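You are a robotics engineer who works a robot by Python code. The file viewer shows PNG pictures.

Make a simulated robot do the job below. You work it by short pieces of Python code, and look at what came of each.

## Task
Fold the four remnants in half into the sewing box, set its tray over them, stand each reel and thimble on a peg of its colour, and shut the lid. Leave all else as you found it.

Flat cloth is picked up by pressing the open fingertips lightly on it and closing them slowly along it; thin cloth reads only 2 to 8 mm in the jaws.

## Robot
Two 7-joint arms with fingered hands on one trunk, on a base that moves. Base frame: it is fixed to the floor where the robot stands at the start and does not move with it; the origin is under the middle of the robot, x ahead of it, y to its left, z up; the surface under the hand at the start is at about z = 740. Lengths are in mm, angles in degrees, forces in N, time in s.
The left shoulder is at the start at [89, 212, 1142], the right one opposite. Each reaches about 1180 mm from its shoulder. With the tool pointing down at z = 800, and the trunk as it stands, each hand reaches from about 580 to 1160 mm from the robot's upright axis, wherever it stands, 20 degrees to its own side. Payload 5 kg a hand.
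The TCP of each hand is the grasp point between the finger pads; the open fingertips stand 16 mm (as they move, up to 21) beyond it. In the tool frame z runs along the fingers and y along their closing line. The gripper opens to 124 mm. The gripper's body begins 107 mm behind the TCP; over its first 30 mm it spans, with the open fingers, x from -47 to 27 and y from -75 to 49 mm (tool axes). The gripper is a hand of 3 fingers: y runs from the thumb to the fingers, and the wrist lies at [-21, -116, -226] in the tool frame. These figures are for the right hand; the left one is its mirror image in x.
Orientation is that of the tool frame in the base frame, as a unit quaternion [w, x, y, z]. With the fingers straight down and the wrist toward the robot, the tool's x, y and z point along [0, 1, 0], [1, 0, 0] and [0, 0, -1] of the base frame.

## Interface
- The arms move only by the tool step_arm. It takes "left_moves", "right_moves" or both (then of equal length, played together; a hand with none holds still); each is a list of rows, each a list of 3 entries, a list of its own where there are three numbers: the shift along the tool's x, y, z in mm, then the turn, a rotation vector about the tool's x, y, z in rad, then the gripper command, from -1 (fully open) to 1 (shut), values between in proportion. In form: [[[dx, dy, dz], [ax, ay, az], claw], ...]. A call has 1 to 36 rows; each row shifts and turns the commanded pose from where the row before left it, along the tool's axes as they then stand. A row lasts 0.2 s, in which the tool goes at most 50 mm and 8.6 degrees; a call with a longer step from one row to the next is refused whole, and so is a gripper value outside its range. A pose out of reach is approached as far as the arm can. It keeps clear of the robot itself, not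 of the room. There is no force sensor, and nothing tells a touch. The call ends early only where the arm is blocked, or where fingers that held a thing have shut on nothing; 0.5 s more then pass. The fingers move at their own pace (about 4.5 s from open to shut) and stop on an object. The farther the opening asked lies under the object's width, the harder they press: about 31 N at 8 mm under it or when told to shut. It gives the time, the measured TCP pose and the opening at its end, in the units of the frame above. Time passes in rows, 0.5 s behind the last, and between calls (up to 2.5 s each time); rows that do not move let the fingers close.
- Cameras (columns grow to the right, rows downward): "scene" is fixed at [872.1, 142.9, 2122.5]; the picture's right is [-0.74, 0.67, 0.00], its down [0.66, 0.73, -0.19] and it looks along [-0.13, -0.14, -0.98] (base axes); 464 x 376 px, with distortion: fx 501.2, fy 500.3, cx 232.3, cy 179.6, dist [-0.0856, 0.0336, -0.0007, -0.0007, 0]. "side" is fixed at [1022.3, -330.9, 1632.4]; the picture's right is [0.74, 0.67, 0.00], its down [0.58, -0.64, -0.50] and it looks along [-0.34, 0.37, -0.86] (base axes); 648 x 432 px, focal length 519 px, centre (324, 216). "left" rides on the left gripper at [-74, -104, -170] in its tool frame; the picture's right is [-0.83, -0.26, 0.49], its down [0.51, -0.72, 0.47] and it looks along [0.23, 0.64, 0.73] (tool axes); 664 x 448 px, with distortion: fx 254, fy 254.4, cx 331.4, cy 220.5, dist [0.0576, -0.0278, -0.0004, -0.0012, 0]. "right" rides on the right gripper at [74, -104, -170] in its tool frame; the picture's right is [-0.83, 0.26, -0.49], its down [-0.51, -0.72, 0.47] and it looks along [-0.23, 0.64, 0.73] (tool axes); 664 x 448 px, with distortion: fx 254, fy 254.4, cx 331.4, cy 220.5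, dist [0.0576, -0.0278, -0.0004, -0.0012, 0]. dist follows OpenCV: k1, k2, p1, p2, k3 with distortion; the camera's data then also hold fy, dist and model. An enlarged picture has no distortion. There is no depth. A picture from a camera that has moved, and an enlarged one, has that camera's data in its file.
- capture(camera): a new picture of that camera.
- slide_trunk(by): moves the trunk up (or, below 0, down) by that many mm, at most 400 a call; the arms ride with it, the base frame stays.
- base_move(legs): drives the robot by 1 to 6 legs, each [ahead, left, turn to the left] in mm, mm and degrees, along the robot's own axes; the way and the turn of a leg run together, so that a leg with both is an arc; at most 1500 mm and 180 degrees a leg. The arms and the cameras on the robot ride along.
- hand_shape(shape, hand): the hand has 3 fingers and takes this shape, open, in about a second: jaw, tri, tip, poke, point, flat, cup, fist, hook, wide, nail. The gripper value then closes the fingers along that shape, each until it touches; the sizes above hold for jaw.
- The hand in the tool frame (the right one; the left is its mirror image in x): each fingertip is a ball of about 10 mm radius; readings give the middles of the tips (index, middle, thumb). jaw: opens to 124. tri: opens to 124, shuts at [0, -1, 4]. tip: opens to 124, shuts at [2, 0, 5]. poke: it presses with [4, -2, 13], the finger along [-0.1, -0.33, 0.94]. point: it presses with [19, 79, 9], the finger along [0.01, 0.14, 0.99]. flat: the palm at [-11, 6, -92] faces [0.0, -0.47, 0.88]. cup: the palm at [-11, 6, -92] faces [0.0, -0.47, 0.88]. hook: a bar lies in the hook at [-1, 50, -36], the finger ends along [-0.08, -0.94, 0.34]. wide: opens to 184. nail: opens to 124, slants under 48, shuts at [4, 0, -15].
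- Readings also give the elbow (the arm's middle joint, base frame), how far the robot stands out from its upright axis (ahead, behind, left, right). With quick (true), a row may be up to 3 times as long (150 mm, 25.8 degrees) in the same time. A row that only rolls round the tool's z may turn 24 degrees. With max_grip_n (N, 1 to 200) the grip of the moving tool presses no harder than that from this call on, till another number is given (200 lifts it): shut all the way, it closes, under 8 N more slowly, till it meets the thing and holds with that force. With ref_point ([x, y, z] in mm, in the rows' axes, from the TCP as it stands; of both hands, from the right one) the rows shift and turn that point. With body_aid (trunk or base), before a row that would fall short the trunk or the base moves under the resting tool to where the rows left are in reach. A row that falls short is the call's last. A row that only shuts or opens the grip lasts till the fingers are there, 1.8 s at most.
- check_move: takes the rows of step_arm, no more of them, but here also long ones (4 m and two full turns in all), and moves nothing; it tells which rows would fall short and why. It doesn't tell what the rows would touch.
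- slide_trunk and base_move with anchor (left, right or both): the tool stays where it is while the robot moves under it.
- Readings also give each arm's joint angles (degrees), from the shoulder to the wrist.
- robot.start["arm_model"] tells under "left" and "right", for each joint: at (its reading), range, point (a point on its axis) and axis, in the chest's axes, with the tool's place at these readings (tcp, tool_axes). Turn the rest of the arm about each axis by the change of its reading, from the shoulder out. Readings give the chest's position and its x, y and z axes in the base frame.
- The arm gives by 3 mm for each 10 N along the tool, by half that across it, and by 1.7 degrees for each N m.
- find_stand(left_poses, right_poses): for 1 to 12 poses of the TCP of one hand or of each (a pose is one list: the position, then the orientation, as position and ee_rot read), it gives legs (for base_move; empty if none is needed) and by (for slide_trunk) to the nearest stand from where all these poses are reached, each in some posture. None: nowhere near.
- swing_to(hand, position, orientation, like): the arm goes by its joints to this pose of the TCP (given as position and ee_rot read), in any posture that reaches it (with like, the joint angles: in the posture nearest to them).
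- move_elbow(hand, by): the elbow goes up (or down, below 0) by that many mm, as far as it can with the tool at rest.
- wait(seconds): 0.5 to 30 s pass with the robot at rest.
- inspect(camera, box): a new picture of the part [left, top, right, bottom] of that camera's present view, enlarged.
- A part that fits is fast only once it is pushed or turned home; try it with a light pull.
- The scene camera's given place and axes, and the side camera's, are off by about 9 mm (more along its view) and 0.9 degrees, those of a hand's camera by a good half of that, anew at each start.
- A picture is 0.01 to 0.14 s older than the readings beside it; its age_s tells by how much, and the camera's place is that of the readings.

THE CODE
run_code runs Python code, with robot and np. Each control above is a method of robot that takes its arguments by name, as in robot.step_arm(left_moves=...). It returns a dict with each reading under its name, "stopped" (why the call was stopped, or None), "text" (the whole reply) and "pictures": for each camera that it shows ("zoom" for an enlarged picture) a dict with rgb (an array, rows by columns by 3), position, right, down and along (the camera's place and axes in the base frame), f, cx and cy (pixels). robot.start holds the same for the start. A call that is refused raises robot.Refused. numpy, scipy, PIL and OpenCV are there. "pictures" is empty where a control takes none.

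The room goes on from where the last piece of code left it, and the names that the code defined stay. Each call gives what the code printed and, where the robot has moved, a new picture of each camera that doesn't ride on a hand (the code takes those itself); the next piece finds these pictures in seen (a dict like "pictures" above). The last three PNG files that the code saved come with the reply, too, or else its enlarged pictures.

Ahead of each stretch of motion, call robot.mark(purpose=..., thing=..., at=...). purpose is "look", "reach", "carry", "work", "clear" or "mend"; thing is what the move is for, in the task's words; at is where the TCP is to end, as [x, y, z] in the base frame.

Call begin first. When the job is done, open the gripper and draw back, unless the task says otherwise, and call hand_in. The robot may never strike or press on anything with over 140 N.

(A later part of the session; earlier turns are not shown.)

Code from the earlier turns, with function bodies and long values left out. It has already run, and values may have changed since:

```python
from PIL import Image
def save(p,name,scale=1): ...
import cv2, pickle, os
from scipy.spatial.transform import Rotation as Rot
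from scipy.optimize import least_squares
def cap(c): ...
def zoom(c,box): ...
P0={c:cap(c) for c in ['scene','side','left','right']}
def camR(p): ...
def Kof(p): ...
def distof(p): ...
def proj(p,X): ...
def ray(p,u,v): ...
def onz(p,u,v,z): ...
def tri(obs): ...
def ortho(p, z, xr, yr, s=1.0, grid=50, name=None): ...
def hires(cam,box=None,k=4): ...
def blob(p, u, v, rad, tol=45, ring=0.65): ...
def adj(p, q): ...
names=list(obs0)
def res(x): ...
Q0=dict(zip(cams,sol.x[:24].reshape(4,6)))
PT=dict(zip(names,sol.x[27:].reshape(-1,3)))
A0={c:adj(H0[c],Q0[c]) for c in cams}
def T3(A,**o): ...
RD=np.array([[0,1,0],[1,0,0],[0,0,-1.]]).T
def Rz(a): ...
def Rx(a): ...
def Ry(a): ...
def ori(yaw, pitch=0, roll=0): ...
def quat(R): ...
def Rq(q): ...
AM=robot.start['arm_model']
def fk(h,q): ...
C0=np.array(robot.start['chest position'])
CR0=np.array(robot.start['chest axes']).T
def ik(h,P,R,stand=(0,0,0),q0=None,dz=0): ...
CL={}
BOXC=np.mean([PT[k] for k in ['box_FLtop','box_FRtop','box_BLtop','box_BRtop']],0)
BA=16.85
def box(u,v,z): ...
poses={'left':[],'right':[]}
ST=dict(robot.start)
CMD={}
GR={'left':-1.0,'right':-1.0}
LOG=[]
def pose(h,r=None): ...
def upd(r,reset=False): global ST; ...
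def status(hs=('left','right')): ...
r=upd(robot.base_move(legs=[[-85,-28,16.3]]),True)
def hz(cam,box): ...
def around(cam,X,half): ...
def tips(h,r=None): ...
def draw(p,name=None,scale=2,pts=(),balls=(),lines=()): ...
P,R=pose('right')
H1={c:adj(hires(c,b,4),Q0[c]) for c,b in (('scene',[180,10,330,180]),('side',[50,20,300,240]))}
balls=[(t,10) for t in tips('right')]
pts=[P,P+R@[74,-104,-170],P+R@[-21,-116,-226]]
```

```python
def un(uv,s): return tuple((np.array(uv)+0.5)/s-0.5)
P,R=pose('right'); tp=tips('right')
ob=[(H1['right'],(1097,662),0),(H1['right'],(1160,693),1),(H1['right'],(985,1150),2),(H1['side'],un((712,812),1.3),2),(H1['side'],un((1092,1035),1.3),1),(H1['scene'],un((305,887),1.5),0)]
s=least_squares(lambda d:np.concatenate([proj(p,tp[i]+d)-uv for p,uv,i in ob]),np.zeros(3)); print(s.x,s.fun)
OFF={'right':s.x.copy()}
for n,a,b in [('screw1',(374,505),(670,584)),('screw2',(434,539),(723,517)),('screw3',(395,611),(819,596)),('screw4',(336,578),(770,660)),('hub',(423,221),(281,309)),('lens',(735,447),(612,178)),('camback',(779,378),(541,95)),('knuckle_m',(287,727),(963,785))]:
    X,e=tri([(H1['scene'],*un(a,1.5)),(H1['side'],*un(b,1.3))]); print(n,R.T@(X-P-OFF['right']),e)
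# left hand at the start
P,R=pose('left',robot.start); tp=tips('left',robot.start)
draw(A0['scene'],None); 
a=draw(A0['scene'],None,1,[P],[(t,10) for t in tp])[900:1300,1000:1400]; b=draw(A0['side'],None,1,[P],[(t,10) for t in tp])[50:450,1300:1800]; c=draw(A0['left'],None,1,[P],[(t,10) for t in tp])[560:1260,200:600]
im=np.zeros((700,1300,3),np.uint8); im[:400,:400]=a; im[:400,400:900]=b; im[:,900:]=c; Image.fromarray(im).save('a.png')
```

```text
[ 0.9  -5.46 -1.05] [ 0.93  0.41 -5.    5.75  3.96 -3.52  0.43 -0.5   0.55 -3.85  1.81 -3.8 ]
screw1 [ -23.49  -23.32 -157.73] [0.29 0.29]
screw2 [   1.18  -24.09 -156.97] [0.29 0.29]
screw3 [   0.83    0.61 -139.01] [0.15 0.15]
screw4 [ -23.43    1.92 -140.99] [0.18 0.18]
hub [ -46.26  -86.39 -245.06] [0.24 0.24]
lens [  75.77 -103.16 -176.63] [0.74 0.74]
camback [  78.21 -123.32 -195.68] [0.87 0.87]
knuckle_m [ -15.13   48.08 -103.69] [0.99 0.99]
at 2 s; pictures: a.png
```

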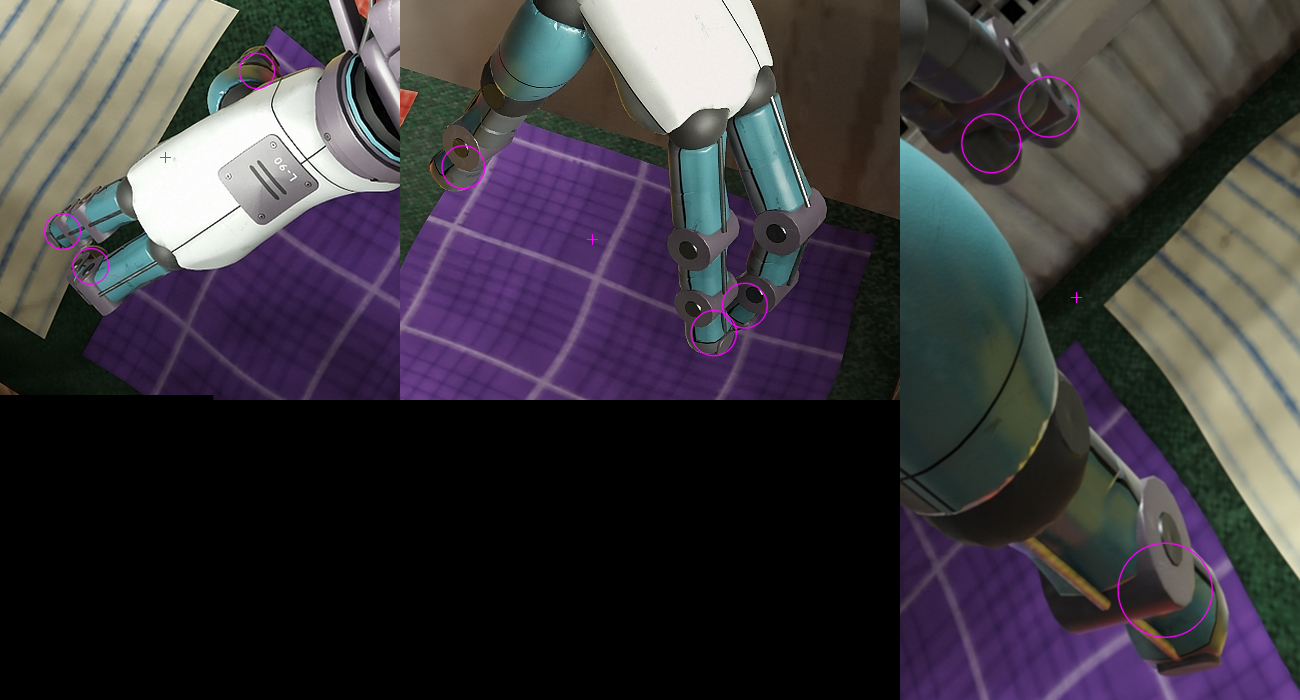

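```python
def gcmd(w): return float(np.clip(1-w/62.0,-1,1))
def blend(A,B,t):
    return A[0]+(B[0]-A[0])*t, Rot.from_rotvec(Rot.from_matrix(B[1]@A[1].T).as_rotvec()*t).as_matrix()@A[1]
def dist(A,B): return max(np.linalg.norm(B[0]-A[0]),np.degrees(Rot.from_matrix(B[1]@A[1].T).magnitude())*5.8)
def plan(W,step=35,rad=60,end=8,start=12,acc=9,nmin=0):
    """W: {hand:[(P,R),...]} way points after the present pose; corners are rounded; gives {hand:[(P,R) per row]}"""
    W={h:[CMD[h]]+[(np.array(p,float),R) for p,R in w] for h,w in W.items()}; hs=list(W); m=len(W[hs[0]])
    L=[max(max(dist(W[h][i],W[h][i+1]) for h in hs),1e-6) for i in range(m-1)]
    rads=rad if isinstance(rad,(list,tuple)) else [rad]*(m-2)
    D={h:[W[h][0]] for h in hs}
    for h in hs:
        w=W[h]; cur=w[0]
        for i in range(1,m):
            if i<m-1:
                ra=min(rads[i-1],L[i-1]*(0.5 if i>1 else 0.95)); rb=min(rads[i-1],L[i]*(0.5 if i<m-2 else 0.95))
                a=blend(w[i],w[i-1],ra/L[i-1]); b=blend(w[i],w[i+1],rb/L[i])
                D[h]+=[blend(cur,a,t) for t in np.linspace(0,1,9)[1:]]
                D[h]+=[blend(blend(a,w[i],t),blend(w[i],b,t),t) for t in np.linspace(0,1,17)[1:]]; cur=b
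            else: D[h]+=[blend(cur,w[i],t) for t in np.linspace(0,1,9)[1:]]
    s=np.r_[0,np.cumsum([max(dist(D[h][i],D[h][i+1]) for h in hs)+1e-9 for i in range(len(D[hs[0]])-1)])]
    S=s[-1]; g=np.linspace(0,S,400); v=np.minimum(step,np.minimum(np.sqrt((start/2)**2+2*acc*g),np.sqrt((end/2)**2+2*acc*0.7*(S-g))))
    T=np.r_[0,np.cumsum(np.diff(g)/((v[1:]+v[:-1])/2))]; n=max(int(np.ceil(T[-1])),nmin,1)
    sk=np.interp(np.arange(1,n+1)/n*T[-1],T,g); out={}
    for h in hs:
        out[h]=[]
        for x in sk:
            i=min(np.searchsorted(s,x,side='right')-1,len(s)-2); out[h].append(blend(D[h][i],D[h][i+1],min(1,(x-s[i])/(s[i+1]-s[i]))))
    return out
def mkrows(T,G=None):
    kw={}
    for h,tr in T.items():
        cur=CMD[h]; rows=[]; g=None if G is None else (G.get(h) if isinstance(G,dict) else G)
        for i,(P,R) in enumerate(tr):
            gi=GR[h] if g is None else (g[min(i,len(g)-1)] if hasattr(g,'__len__') else g)
            rows.append([[float(x) for x in cur[1].T@(P-cur[0])],[float(x) for x in Rot.from_matrix(cur[1].T@R).as_rotvec()],float(gi)]); cur=(P,R)
        kw[h+'_moves']=rows
    return kw
def check(T,G=None):
    kw=mkrows(T,G); r=robot.check_move(**kw); print(len(list(kw.values())[0]),'rows:',r['text']); return r
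def run(T,G=None,quiet=False,**opt):
    kw=mkrows(T,G); n=len(list(kw.values())[0]); k=int(np.ceil(n/36)); cuts=np.linspace(0,n,k+1).round().astype(int)
    for a,b in zip(cuts[:-1],cuts[1:]):
        r=robot.step_arm(**{m:v[a:b] for m,v in kw.items()},**opt)
        for h in T: CMD[h]=T[h][b-1]; GR[h]=kw[h+'_moves'][b-1][2]
        upd(r)
        if r['stopped']: print('STOPPED',r['text']); break
    if not quiet: status(list(T))
    return r
def cat(*Ts): return {h:sum([T[h] for T in Ts],[]) for h in Ts[0]}
def hold(hs,n): return {h:[CMD[h]]*n for h in hs}
OFF['left']=np.array([0,-2.,-2]); SG={'left':1,'right':-1}; BOTH=('left','right'); YI=6; HV=97
def clothpose(k,h,z,du=0):
    c,a=CL[k]; p=c+Rz(a)@[du,SG[h]*HV,0]; p[2]=z; o=OFF[h].copy(); o[2]=0
    return p-o,ori(a-SG[h]*YI)
T=plan({h:[clothpose('y',h,900),clothpose('y',h,780)] for h in BOTH},rad=100)
check(T,gcmd(50));
```

```text
13 rows: every row is in reach
left fingertips at the last pose, as now bent (base frame): [[540.0, 306.0, 776.0], [537.0, 330.0, 775.0], [398.0, 289.0, 778.0]]
right fingertips at the last pose, as now bent (base frame): [[584.0, 154.0, 777.0], [594.0, 131.0, 776.0], [455.0, 92.0, 779.0]]
at 2 s; pictures: scene, side
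```

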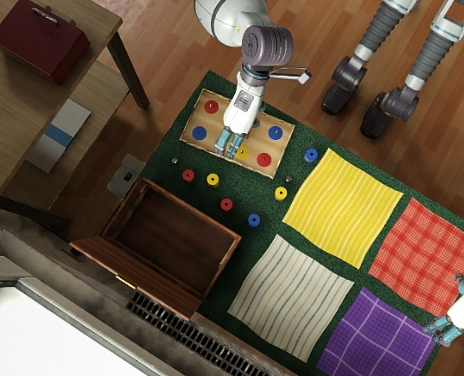

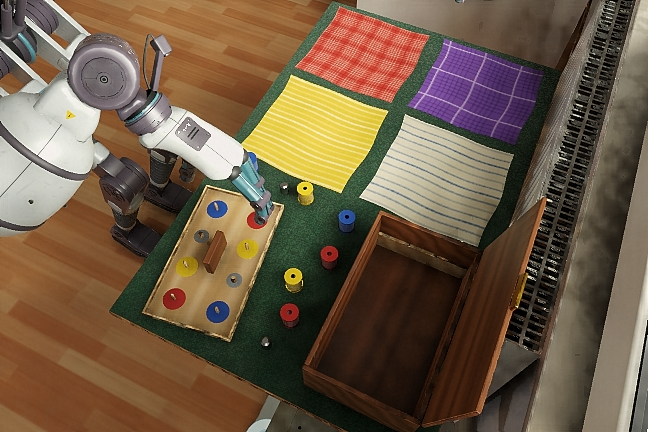

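```python
def local(p,C,a,z,ur,vr,s=2.0,grid=0,name=None):
    Hh=int((ur[1]-ur[0])*s); Ww=int((vr[1]-vr[0])*s)
    us=ur[1]-np.arange(Hh)/s; vs=vr[1]-np.arange(Ww)/s; V,U=np.meshgrid(vs,us)
    X=np.stack([U,V,np.zeros_like(U)],-1)@Rz(a).T+np.array([C[0],C[1],z]); uv=proj(p,X).astype(np.float32)
    im=cv2.remap(np.ascontiguousarray(p['rgb']).astype(np.uint8),uv[...,0],uv[...,1],cv2.INTER_CUBIC)
    if grid:
        ov=im.copy()
        for x in range(int(np.ceil(ur[0]/grid)*grid),int(ur[1])+1,grid):
            r=int(round((ur[1]-x)*s)); cv2.line(ov,(0,r),(Ww,r),(255,255,255),1)
        for y in range(int(np.ceil(vr[0]/grid)*grid),int(vr[1])+1,grid):
            c=int(round((vr[1]-y)*s)); cv2.line(ov,(c,0),(c,Hh),(255,255,255),1)
        im=cv2.addWeighted(im,0.72,ov,0.28,0)
        for x in range(int(np.ceil(ur[0]/grid)*grid),int(ur[1])+1,grid): cv2.putText(im,str(x),(2,int(round((ur[1]-x)*s))-2),0,0.38,(0,255,255),1)
        for y in range(int(np.ceil(vr[0]/grid)*grid),int(vr[1])+1,grid): cv2.putText(im,str(y),(int(round((vr[1]-y)*s))+2,11),0,0.38,(0,255,255),1)
    if name: Image.fromarray(im).save(name)
    return im
Hs=adj(hires('side',[230,0,560,260],3),Q0['side'])
ims=[]
for k in 'pwry':
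    c,a=CL[k]; im=local(Hs,c,a,740.8,(-142,142),(-142,142),2); f=im.astype(int)
    m=~((f[...,1]>f[...,0]+4)&(f[...,1]>f[...,2])&(f[...,0]<110))&(f.max(2)>55)
    n,lab=cv2.connectedComponents(cv2.morphologyEx(m.astype(np.uint8),cv2.MORPH_OPEN,np.ones((5,5)))); m=lab==lab[284,284]
    out=[]
    for v in (97,0,-97):
        rr=np.where(m[:,int((142-v)*2)])[0]; out.append((142-rr.min()/2,142-rr.max()/2))
    cc=np.where(m[284])[0]; print(k,'u edges at v=97,0,-97',out,'v edges at u=0',142-cc.min()/2,142-cc.max()/2)
    ims.append(local(Hs,c,a,740.8,(-142,142),(-142,142),2,grid=25))
Image.fromarray(np.vstack([np.hstack(ims[:2]),np.hstack(ims[2:])])).save('a.png')
```

```text
p u edges at v=97,0,-97 [(np.float64(111.5), np.float64(-121.5)), (np.float64(131.5), np.float64(-120.5)), (np.float64(123.5), np.float64(-123.5))] v edges at u=0 123.0 -130.0
w u edges at v=97,0,-97 [(np.float64(126.0), np.float64(-121.5)), (np.float64(121.5), np.float64(-119.5)), (np.float64(124.0), np.float64(-123.0))] v edges at u=0 122.0 -141.5
r u edges at v=97,0,-97 [(np.float64(126.5), np.float64(-122.0)), (np.float64(133.0), np.float64(-121.5)), (np.float64(124.5), np.float64(-125.0))] v edges at u=0 124.0 -132.5
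y u edges at v=97,0,-97 [(np.float64(126.0), np.float64(-121.5)), (np.float64(133.0), np.float64(-120.5)), (np.float64(124.5), np.float64(-124.5))] v edges at u=0 122.5 -131.0
at 2 s; pictures: a.png
```

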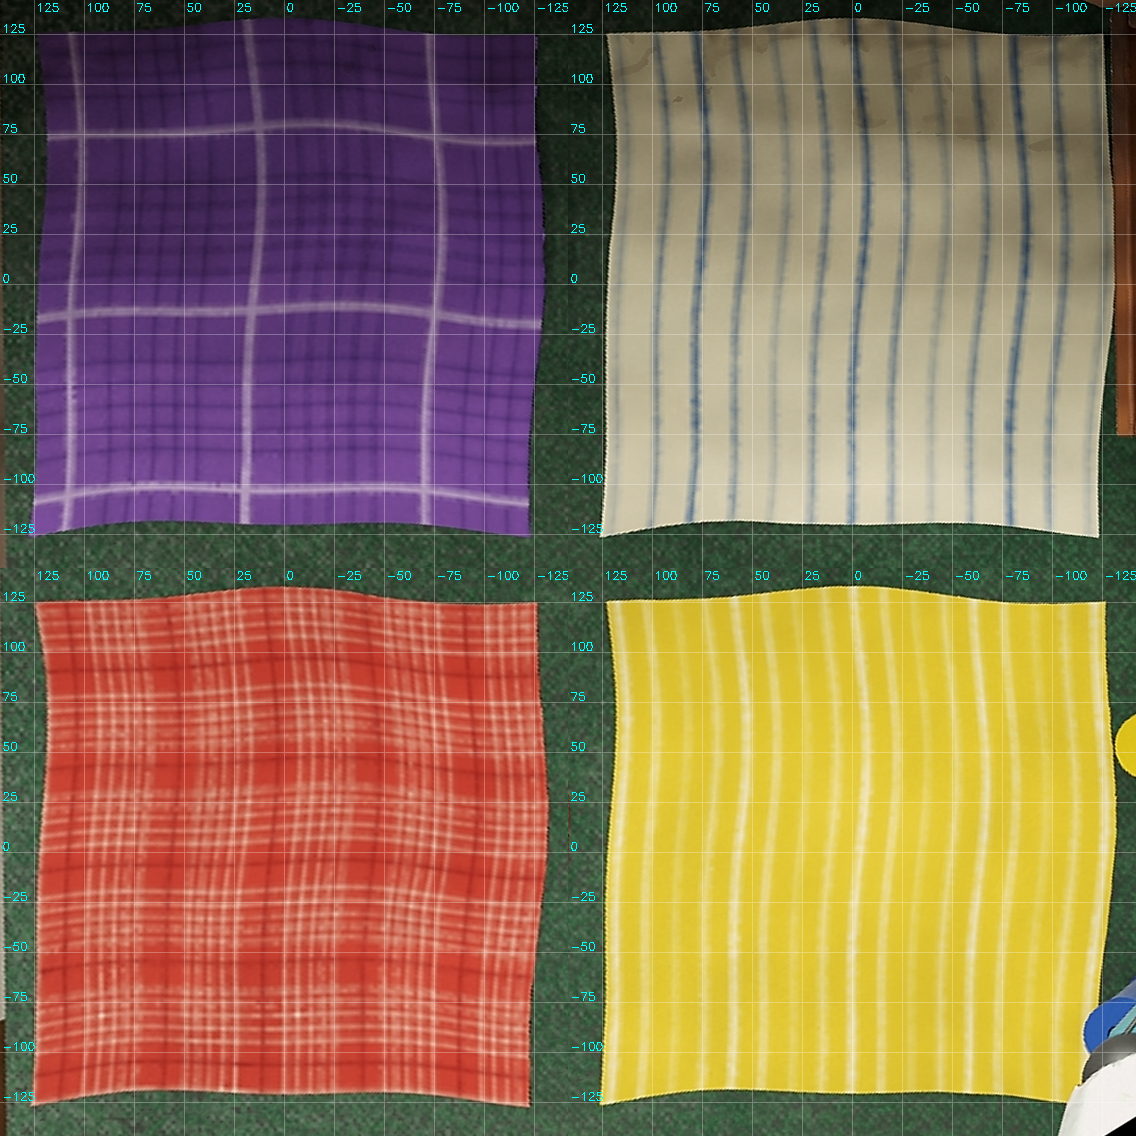

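```python
for k in CL: c,a=CL[k]; CL[k]=(c+Rz(a)@[1.5,-1.5,0],16.0)
T=plan({h:[clothpose('y',h,900),clothpose('y',h,780)] for h in BOTH},rad=100,nmin=15)
robot.mark(purpose='reach',thing='yellow remnant',at=[float(x) for x in T['right'][-1][0]])
run(T,gcmd(50))
def look(X,half=150,balls=True,cams=('scene','side'),sc=2):
    out={}
    for c,n in zip(cams,'abc'):
        p=around(c,X,half); out[c]=p
        draw(p,n+'.png',sc*(1.2 if c=='scene' else 1),balls=[(t+OFF[h],10) for h in BOTH for t in tips(h)] if balls else ())
    return out
V=look(CL['y'][0]+[0,0,60],170)
```

```text
t 5.3 stopped None base [-72.4, -37.6, 16.1] chest [-8.9, -18.7, 1152.2]
  left [470.8 300.7 780. ] meas-cmd [-0.09 -0.26  0.  ] rot [ 0.09 -0.07 -0.02] gap 49.7 tips [[-7.9, 34.3, 5.1], [14.9, 35.8, 5.0], [0.5, -35.7, 3.1]] q [54.0, 40.0, -28.0, 132.0, 27.0, -93.0, 40.0]
  right [522.9 118.6 780.3] meas-cmd [-0.56  0.66  0.3 ] rot [ 0.03 -0.16 -0.08] gap 48.6 tips [[7.8, 33.3, 5.1], [-15.0, 35.2, 4.7], [-0.2, -35.8, 4.0]] q [80.0, 35.0, -63.0, 128.0, 26.0, -96.0, 66.0]
at 5 s; pictures: scene, side, a.png, b.png
```

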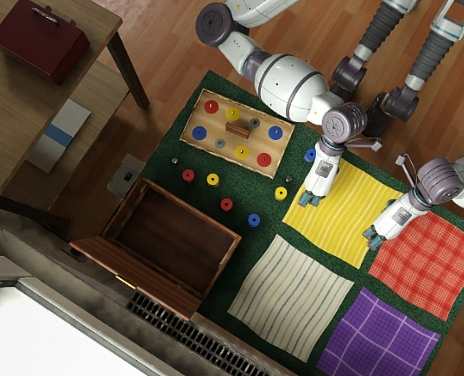

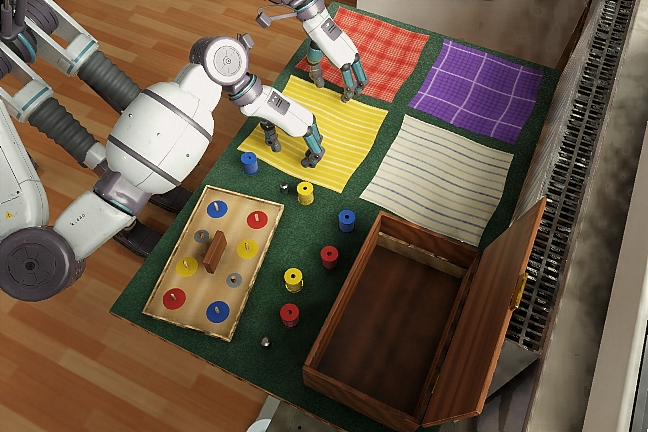

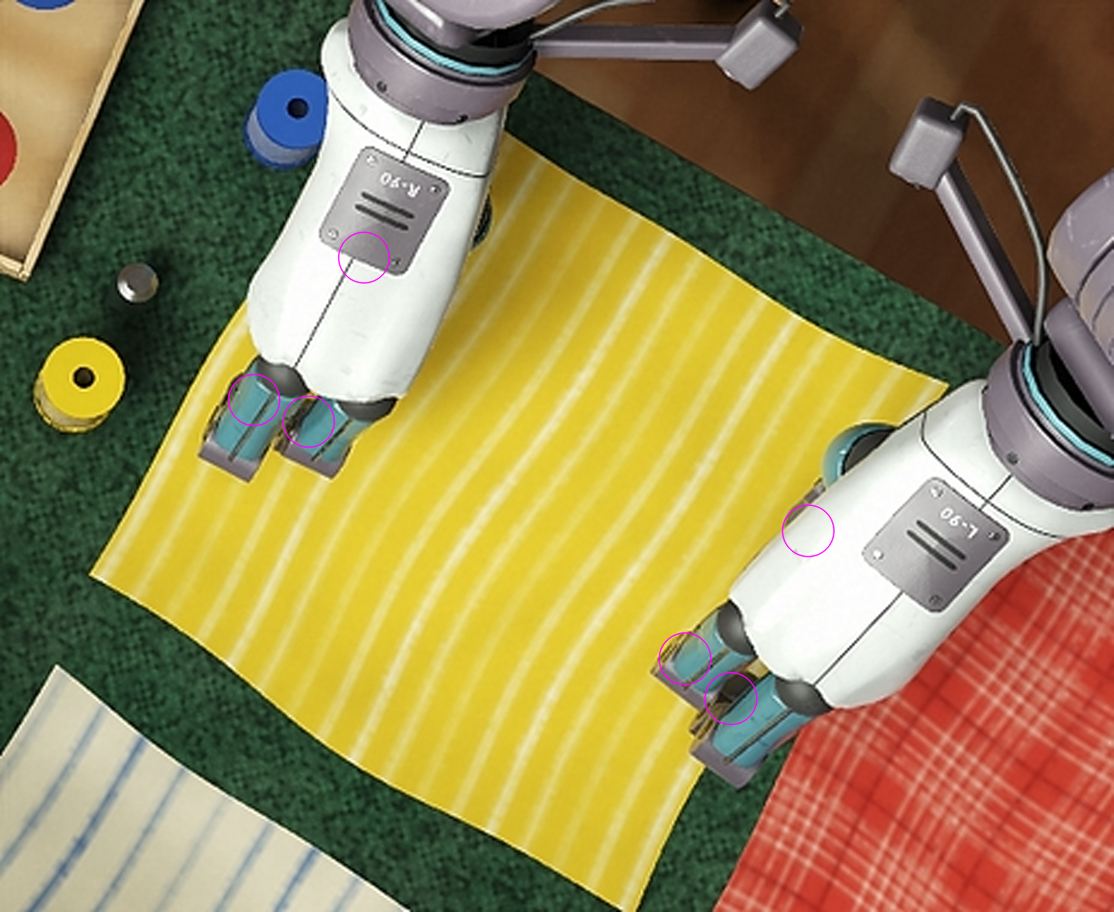

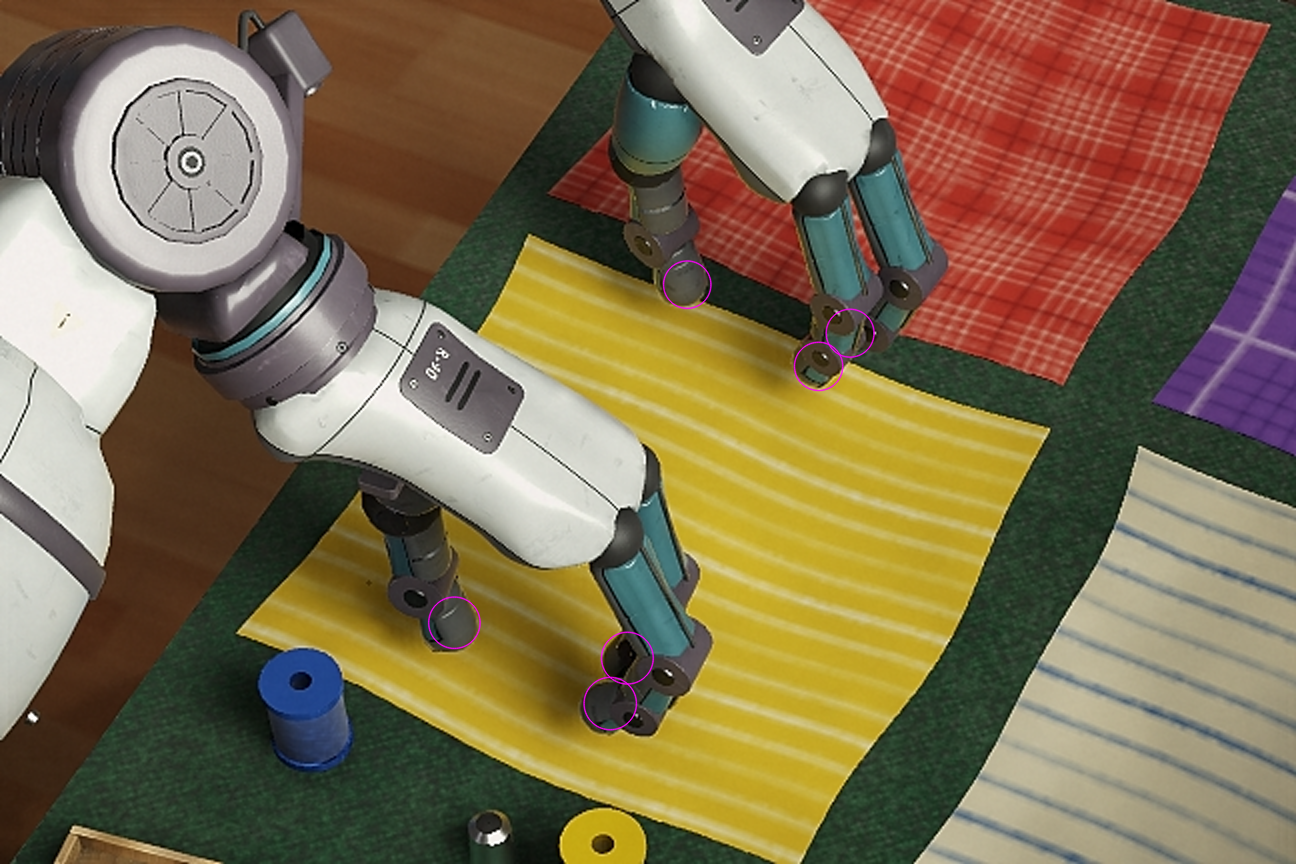

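```python
def clothpose(k,h,z,du=0,pitch=1.0):
    c,a=CL[k]; p=c+Rz(a)@[du,SG[h]*HV,0]; p[2]=z; o=OFF[h].copy(); o[2]=0
    return p-o,ori(a-SG[h]*YI,pitch)
T=plan({h:[clothpose('y',h,756)] for h in BOTH},step=8,end=3,start=8,acc=4)
robot.mark(purpose='reach',thing='yellow remnant',at=[float(x) for x in T['right'][-1][0]])
run(T)
def handpic(h,name,X=None,half=70,sc=2,balls=True):
    p=around(h,pose(h)[0] if X is None else X,half); draw(p,name,sc,balls=[(t+OFF[h],10) for t in tips(h)] if balls else ()); return p
handpic('left','a.png'); handpic('right','b.png'); draw(around('side',CL['y'][0]+[0,0,30],110),'c.png',2);
```

```text
t 6.8 stopped None base [-72.4, -37.6, 16.1] chest [-9.3, -19.0, 1152.6]
  left [470.3 300.8 758.1] meas-cmd [-0.59 -0.16  2.1 ] rot [-0.1   0.18 -0.02] gap 49.4 tips [[-7.9, 34.3, 5.1], [14.9, 35.8, 5.0], [0.5, -35.7, 3.1]] q [52.0, 40.0, -28.0, 131.0, 25.0, -90.0, 40.0]
  right [522.4 118.1 759.3] meas-cmd [-1.06  0.16  3.3 ] rot [-0.03  0.42 -0.14] gap 48.6 tips [[7.8, 33.3, 5.1], [-15.0, 35.2, 4.7], [0.1, -35.7, 2.3]] q [79.0, 35.0, -64.0, 127.0, 24.0, -94.0, 66.0]
at 7 s; pictures: scene, side, a.png, b.png, c.png
```

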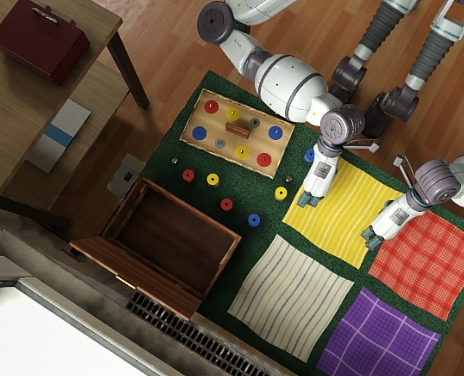

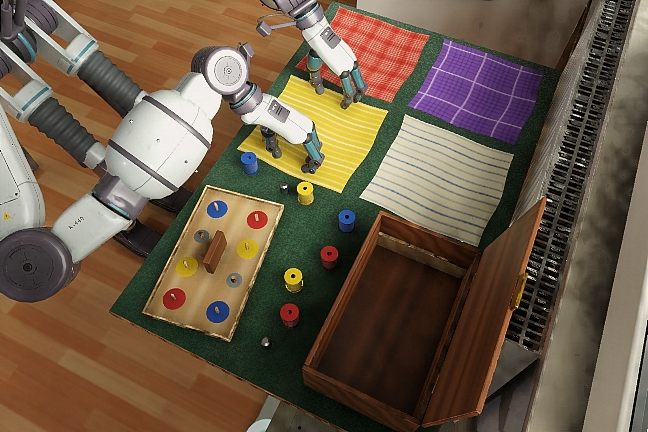

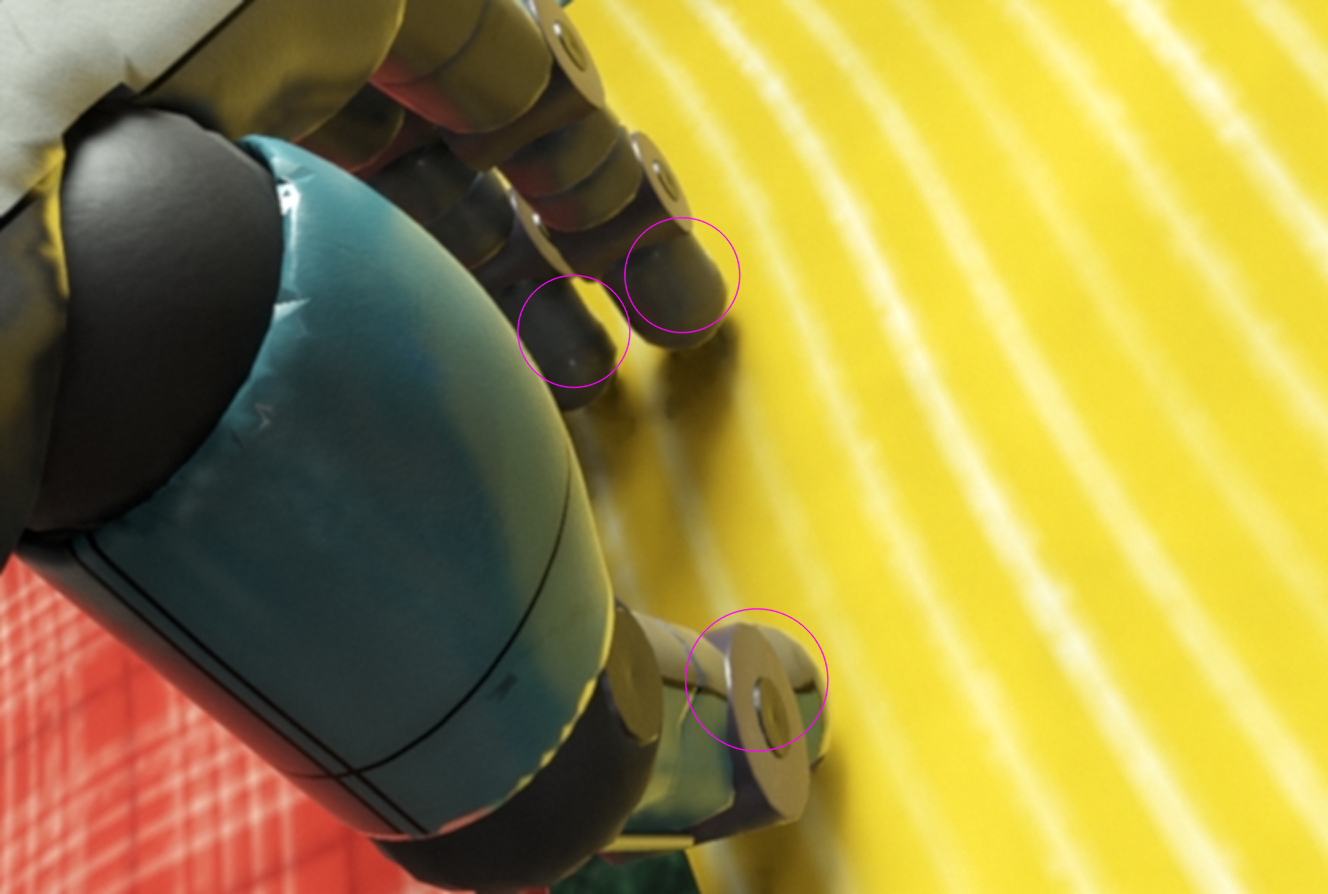

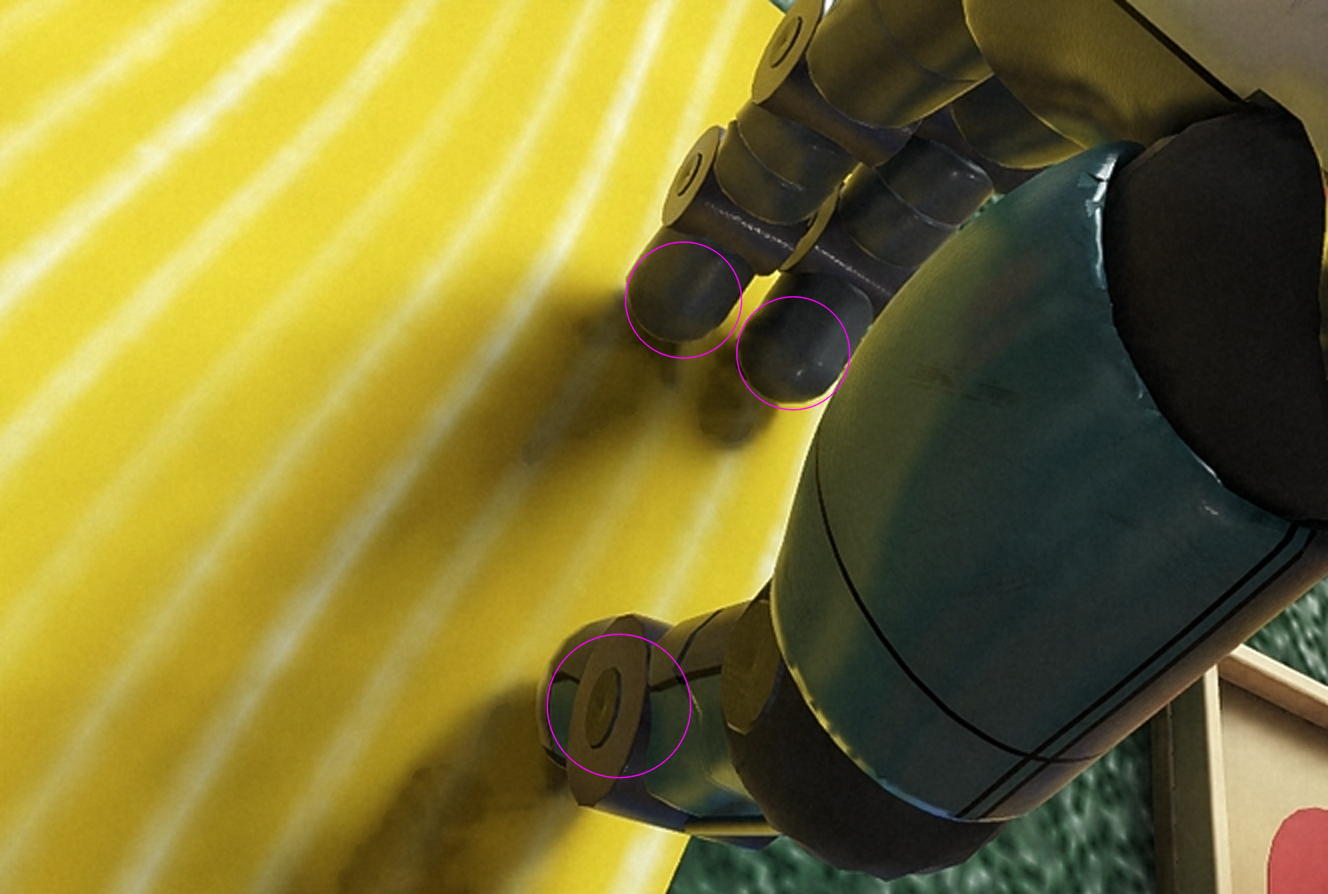

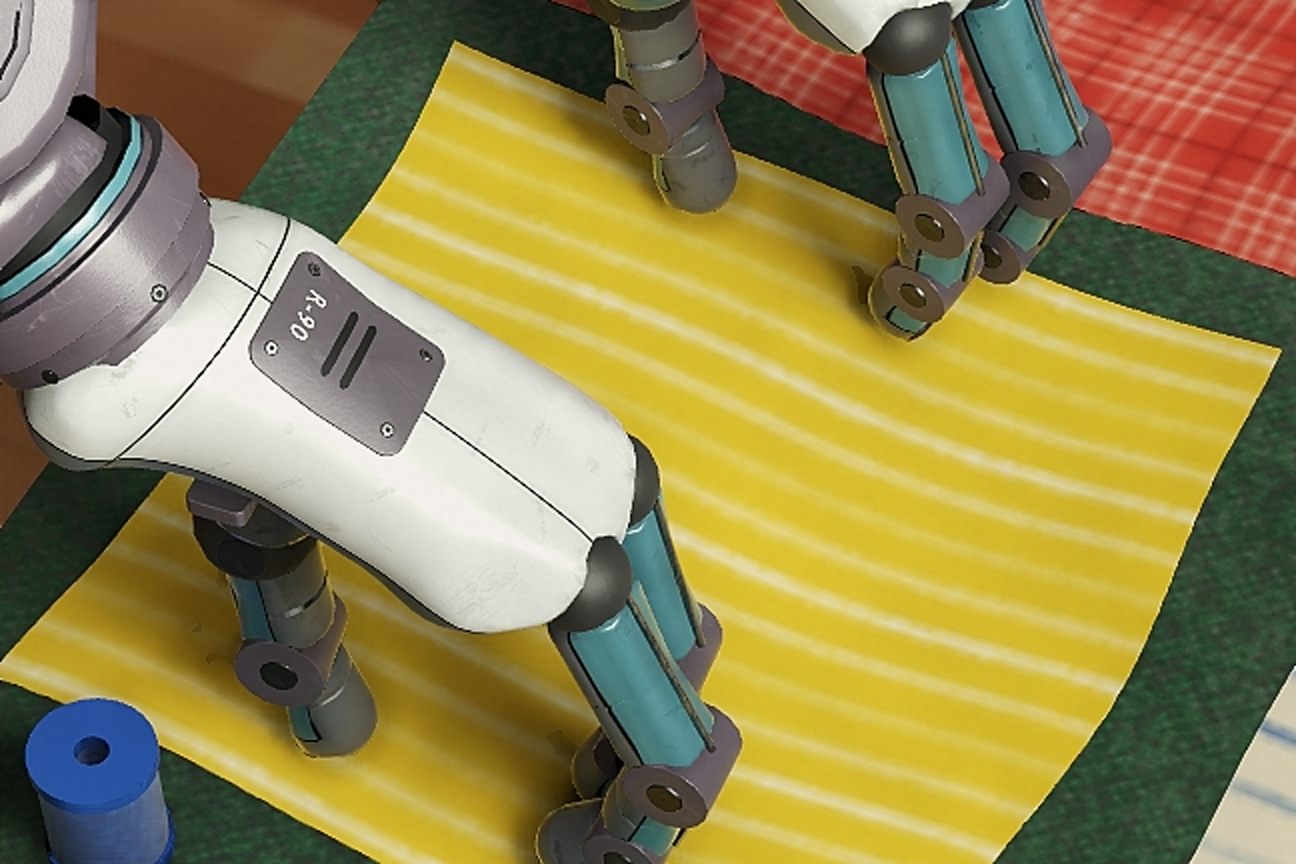

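```python
robot.mark(purpose='work',thing='yellow remnant',at=[float(x) for x in CMD['right'][0]])
ws=[44,38,32,26]
run(hold(BOTH,len(ws)),[gcmd(w) for w in ws])
handpic('left','a.png'); handpic('right','b.png'); draw(around('side',CL['y'][0]+[0,0,30],140),'c.png',2);
```

```text
STOPPED clock: 8.2
left_position: [471.2, 300.8, 758.7]
left_ee_rot: [0.005, 0.642, 0.767, 0.005]
left_finger_gap: 45.0
left_shape: jaw
left_fingertips: [[-8.2, 32.0, 5.9], [16.0, 32.1, 5.2], [0.2, -36.6, 4.1]]
left_joint angles: [51.8, 40.1, -28.1, 131.3, 25.2, -89.9, 39.5]
left_elbow: [11.3, 514.0, 794.2]
right_position: [523.9, 118.1, 759.8]
right_ee_rot: [0.005, 0.561, 0.828, 0.007]
right_finger_gap: 47.1
right_shape: jaw
right_fingertips: [[7.3, 31.3, 4.6], [-15.2, 32.2, 5.7], [-0.5, -39.7, 4.1]]
right_joint angles: [79.3, 35.3, -64.5, 127.2, 23.2, -93.8, 66.2]
right_elbow: [427.1, -374.1, 868.1]
left joints allow a turn about the tool's z of: [240.0, -40.0]
right joints allow a turn about the tool's z of: [30.0, -250.0]
trunk travel left (down, up): [-333.0, 230.0]
robot x, y, heading: [-72.4, -37.6, 16.1]
stands out: [700.0, 290.0, 600.0, 550.0]
chest position: [-8.8, -18.8, 1152.5]
chest axes: [[0.8026, 0.2302, -0.5503], [-0.2756, 0.9613, 0.0], [0.529, 0.1516, 0.835]]
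stopped in row 1 (left hand): the held thing left the tool; the commanded pose is now the measured one
t 8.2 stopped stopped in row 1 (left hand): the held thing left the tool; the commanded pose is now the measured one base [-72.4, -37.6, 16.1] chest [-8.8, -18.8, 1152.5]
  left [471.2 300.8 758.7] meas-cmd [0. 0. 0.] rot [0. 0. 0.] gap 45.0 tips [[-8.2, 32.0, 5.9], [16.0, 32.1, 5.2], [0.2, -36.6, 4.1]] q [52.0, 40.0, -28.0, 131.0, 25.0, -90.0, 40.0]
  right [523.9 118.1 759.8] meas-cmd [0. 0. 0.] rot [0. 0. 0.] gap 47.1 tips [[7.3, 31.3, 4.6], [-15.2, 32.2, 5.7], [-0.5, -39.7, 4.1]] q [79.0, 35.0, -64.0, 127.0, 23.0, -94.0, 66.0]
at 8 s; pictures: scene, side, a.png, b.png, c.png
```

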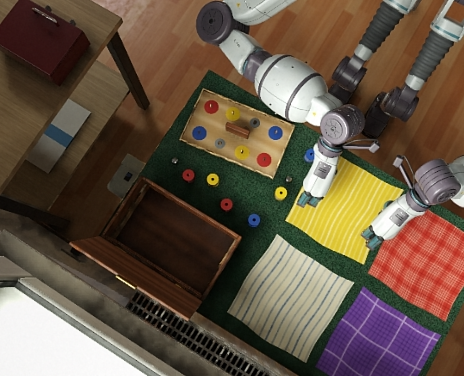

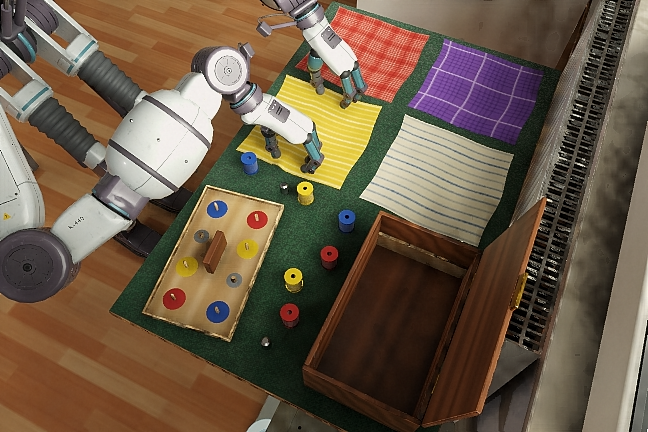

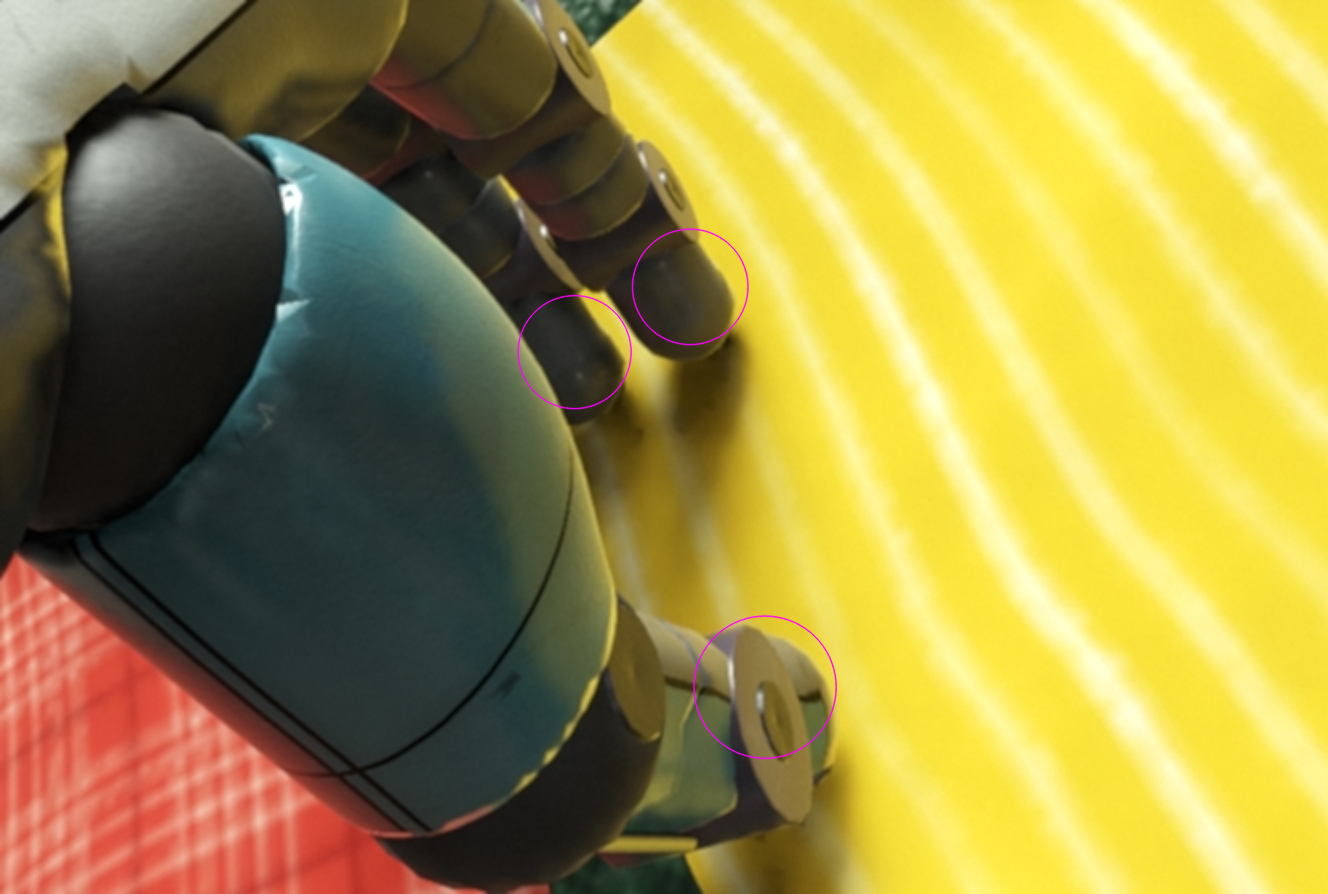

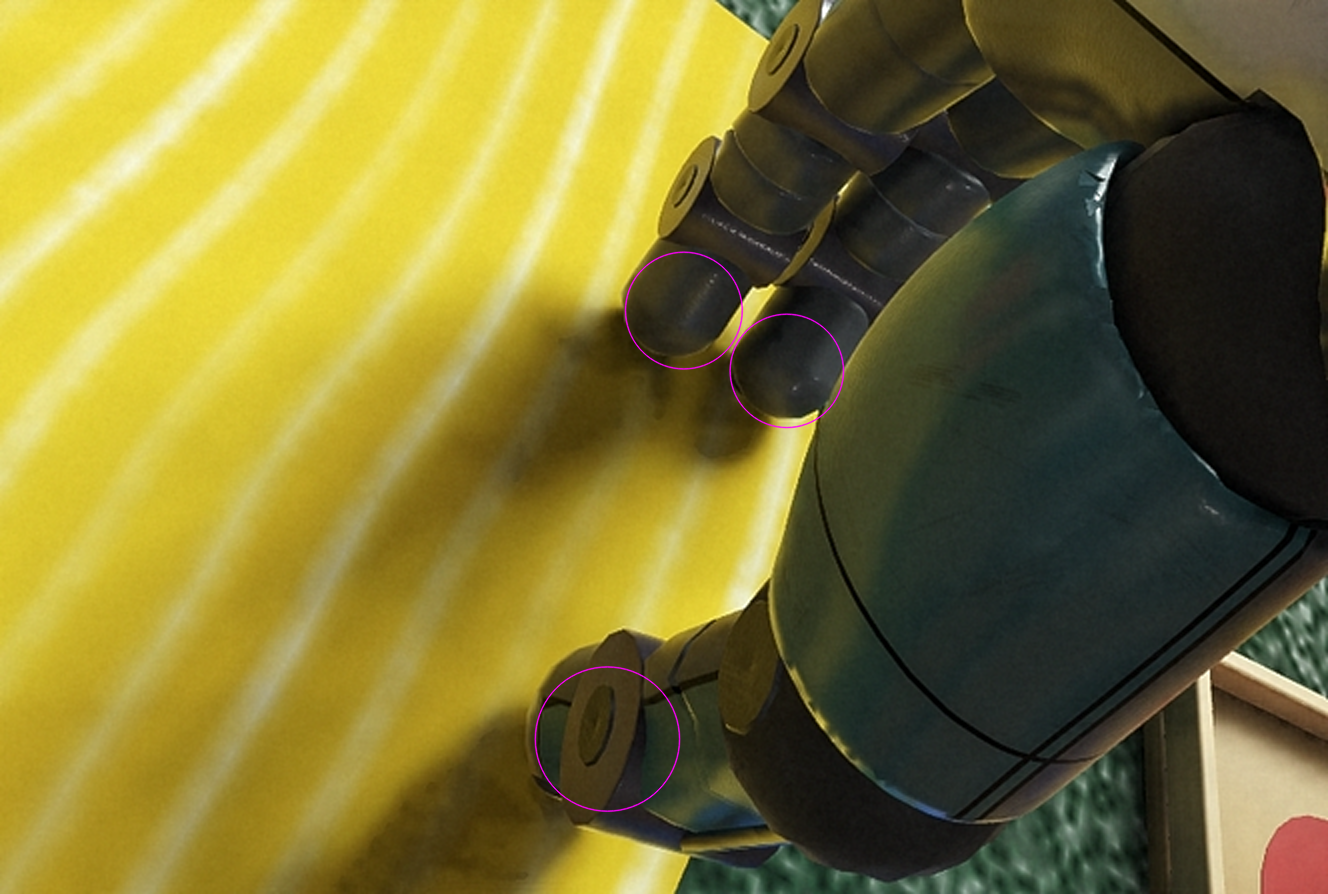

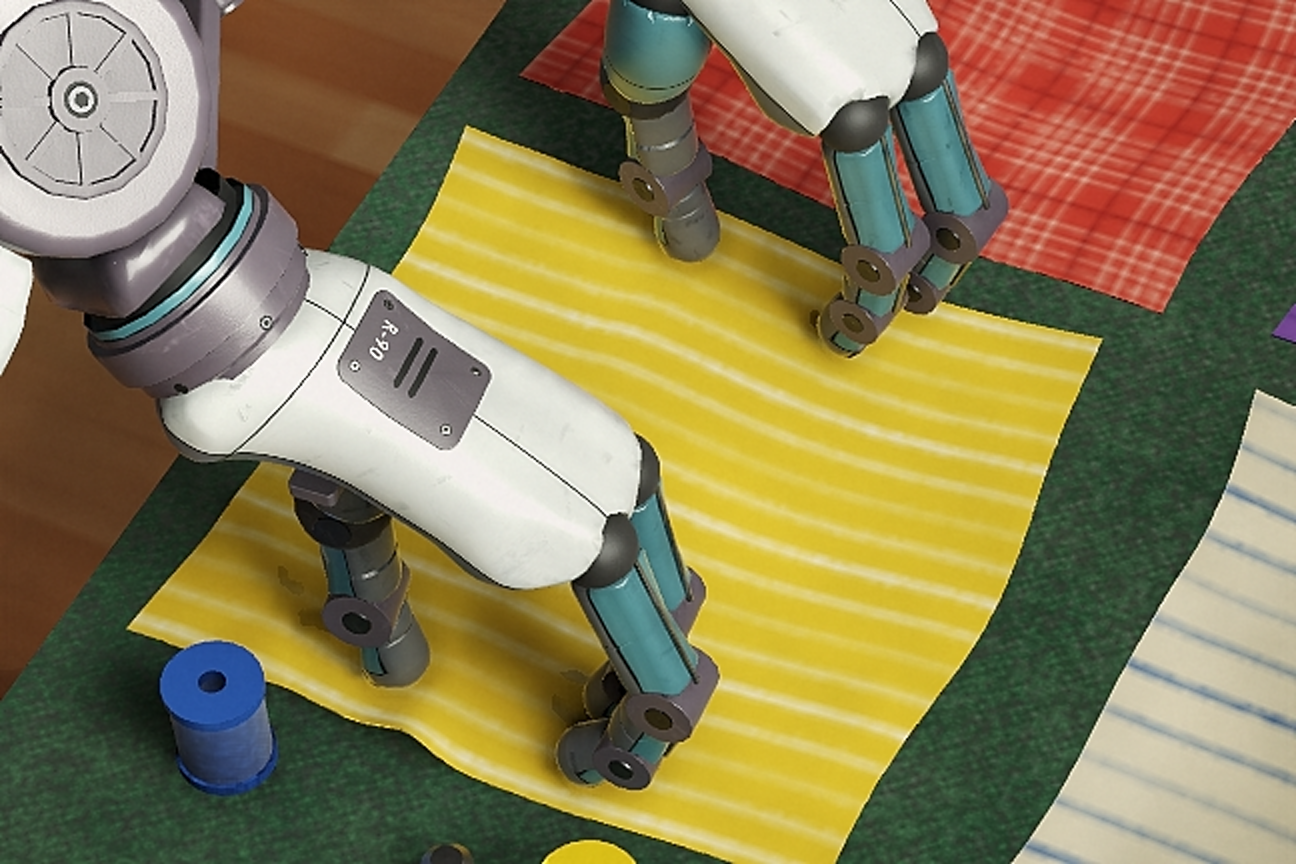

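```python
c,a=CL['y']
ps=around('scene',c,170); pd=around('side',c,150); pl=adj(cap('left'),Q0['left']); pr=adj(cap('right'),Q0['right'])
ims=[local(p,c,a,741,(-150,150),(-150,150),2,grid=25) for p in (ps,pd,pl,pr)]
Image.fromarray(np.vstack([np.hstack(ims[:2]),np.hstack(ims[2:])])).save('a.png')
draw(around('side',pose('right')[0],50),'b.png',2); save(pl,'c.png',2)
```

```text
at 8 s; pictures: a.png, b.png, c.png
```

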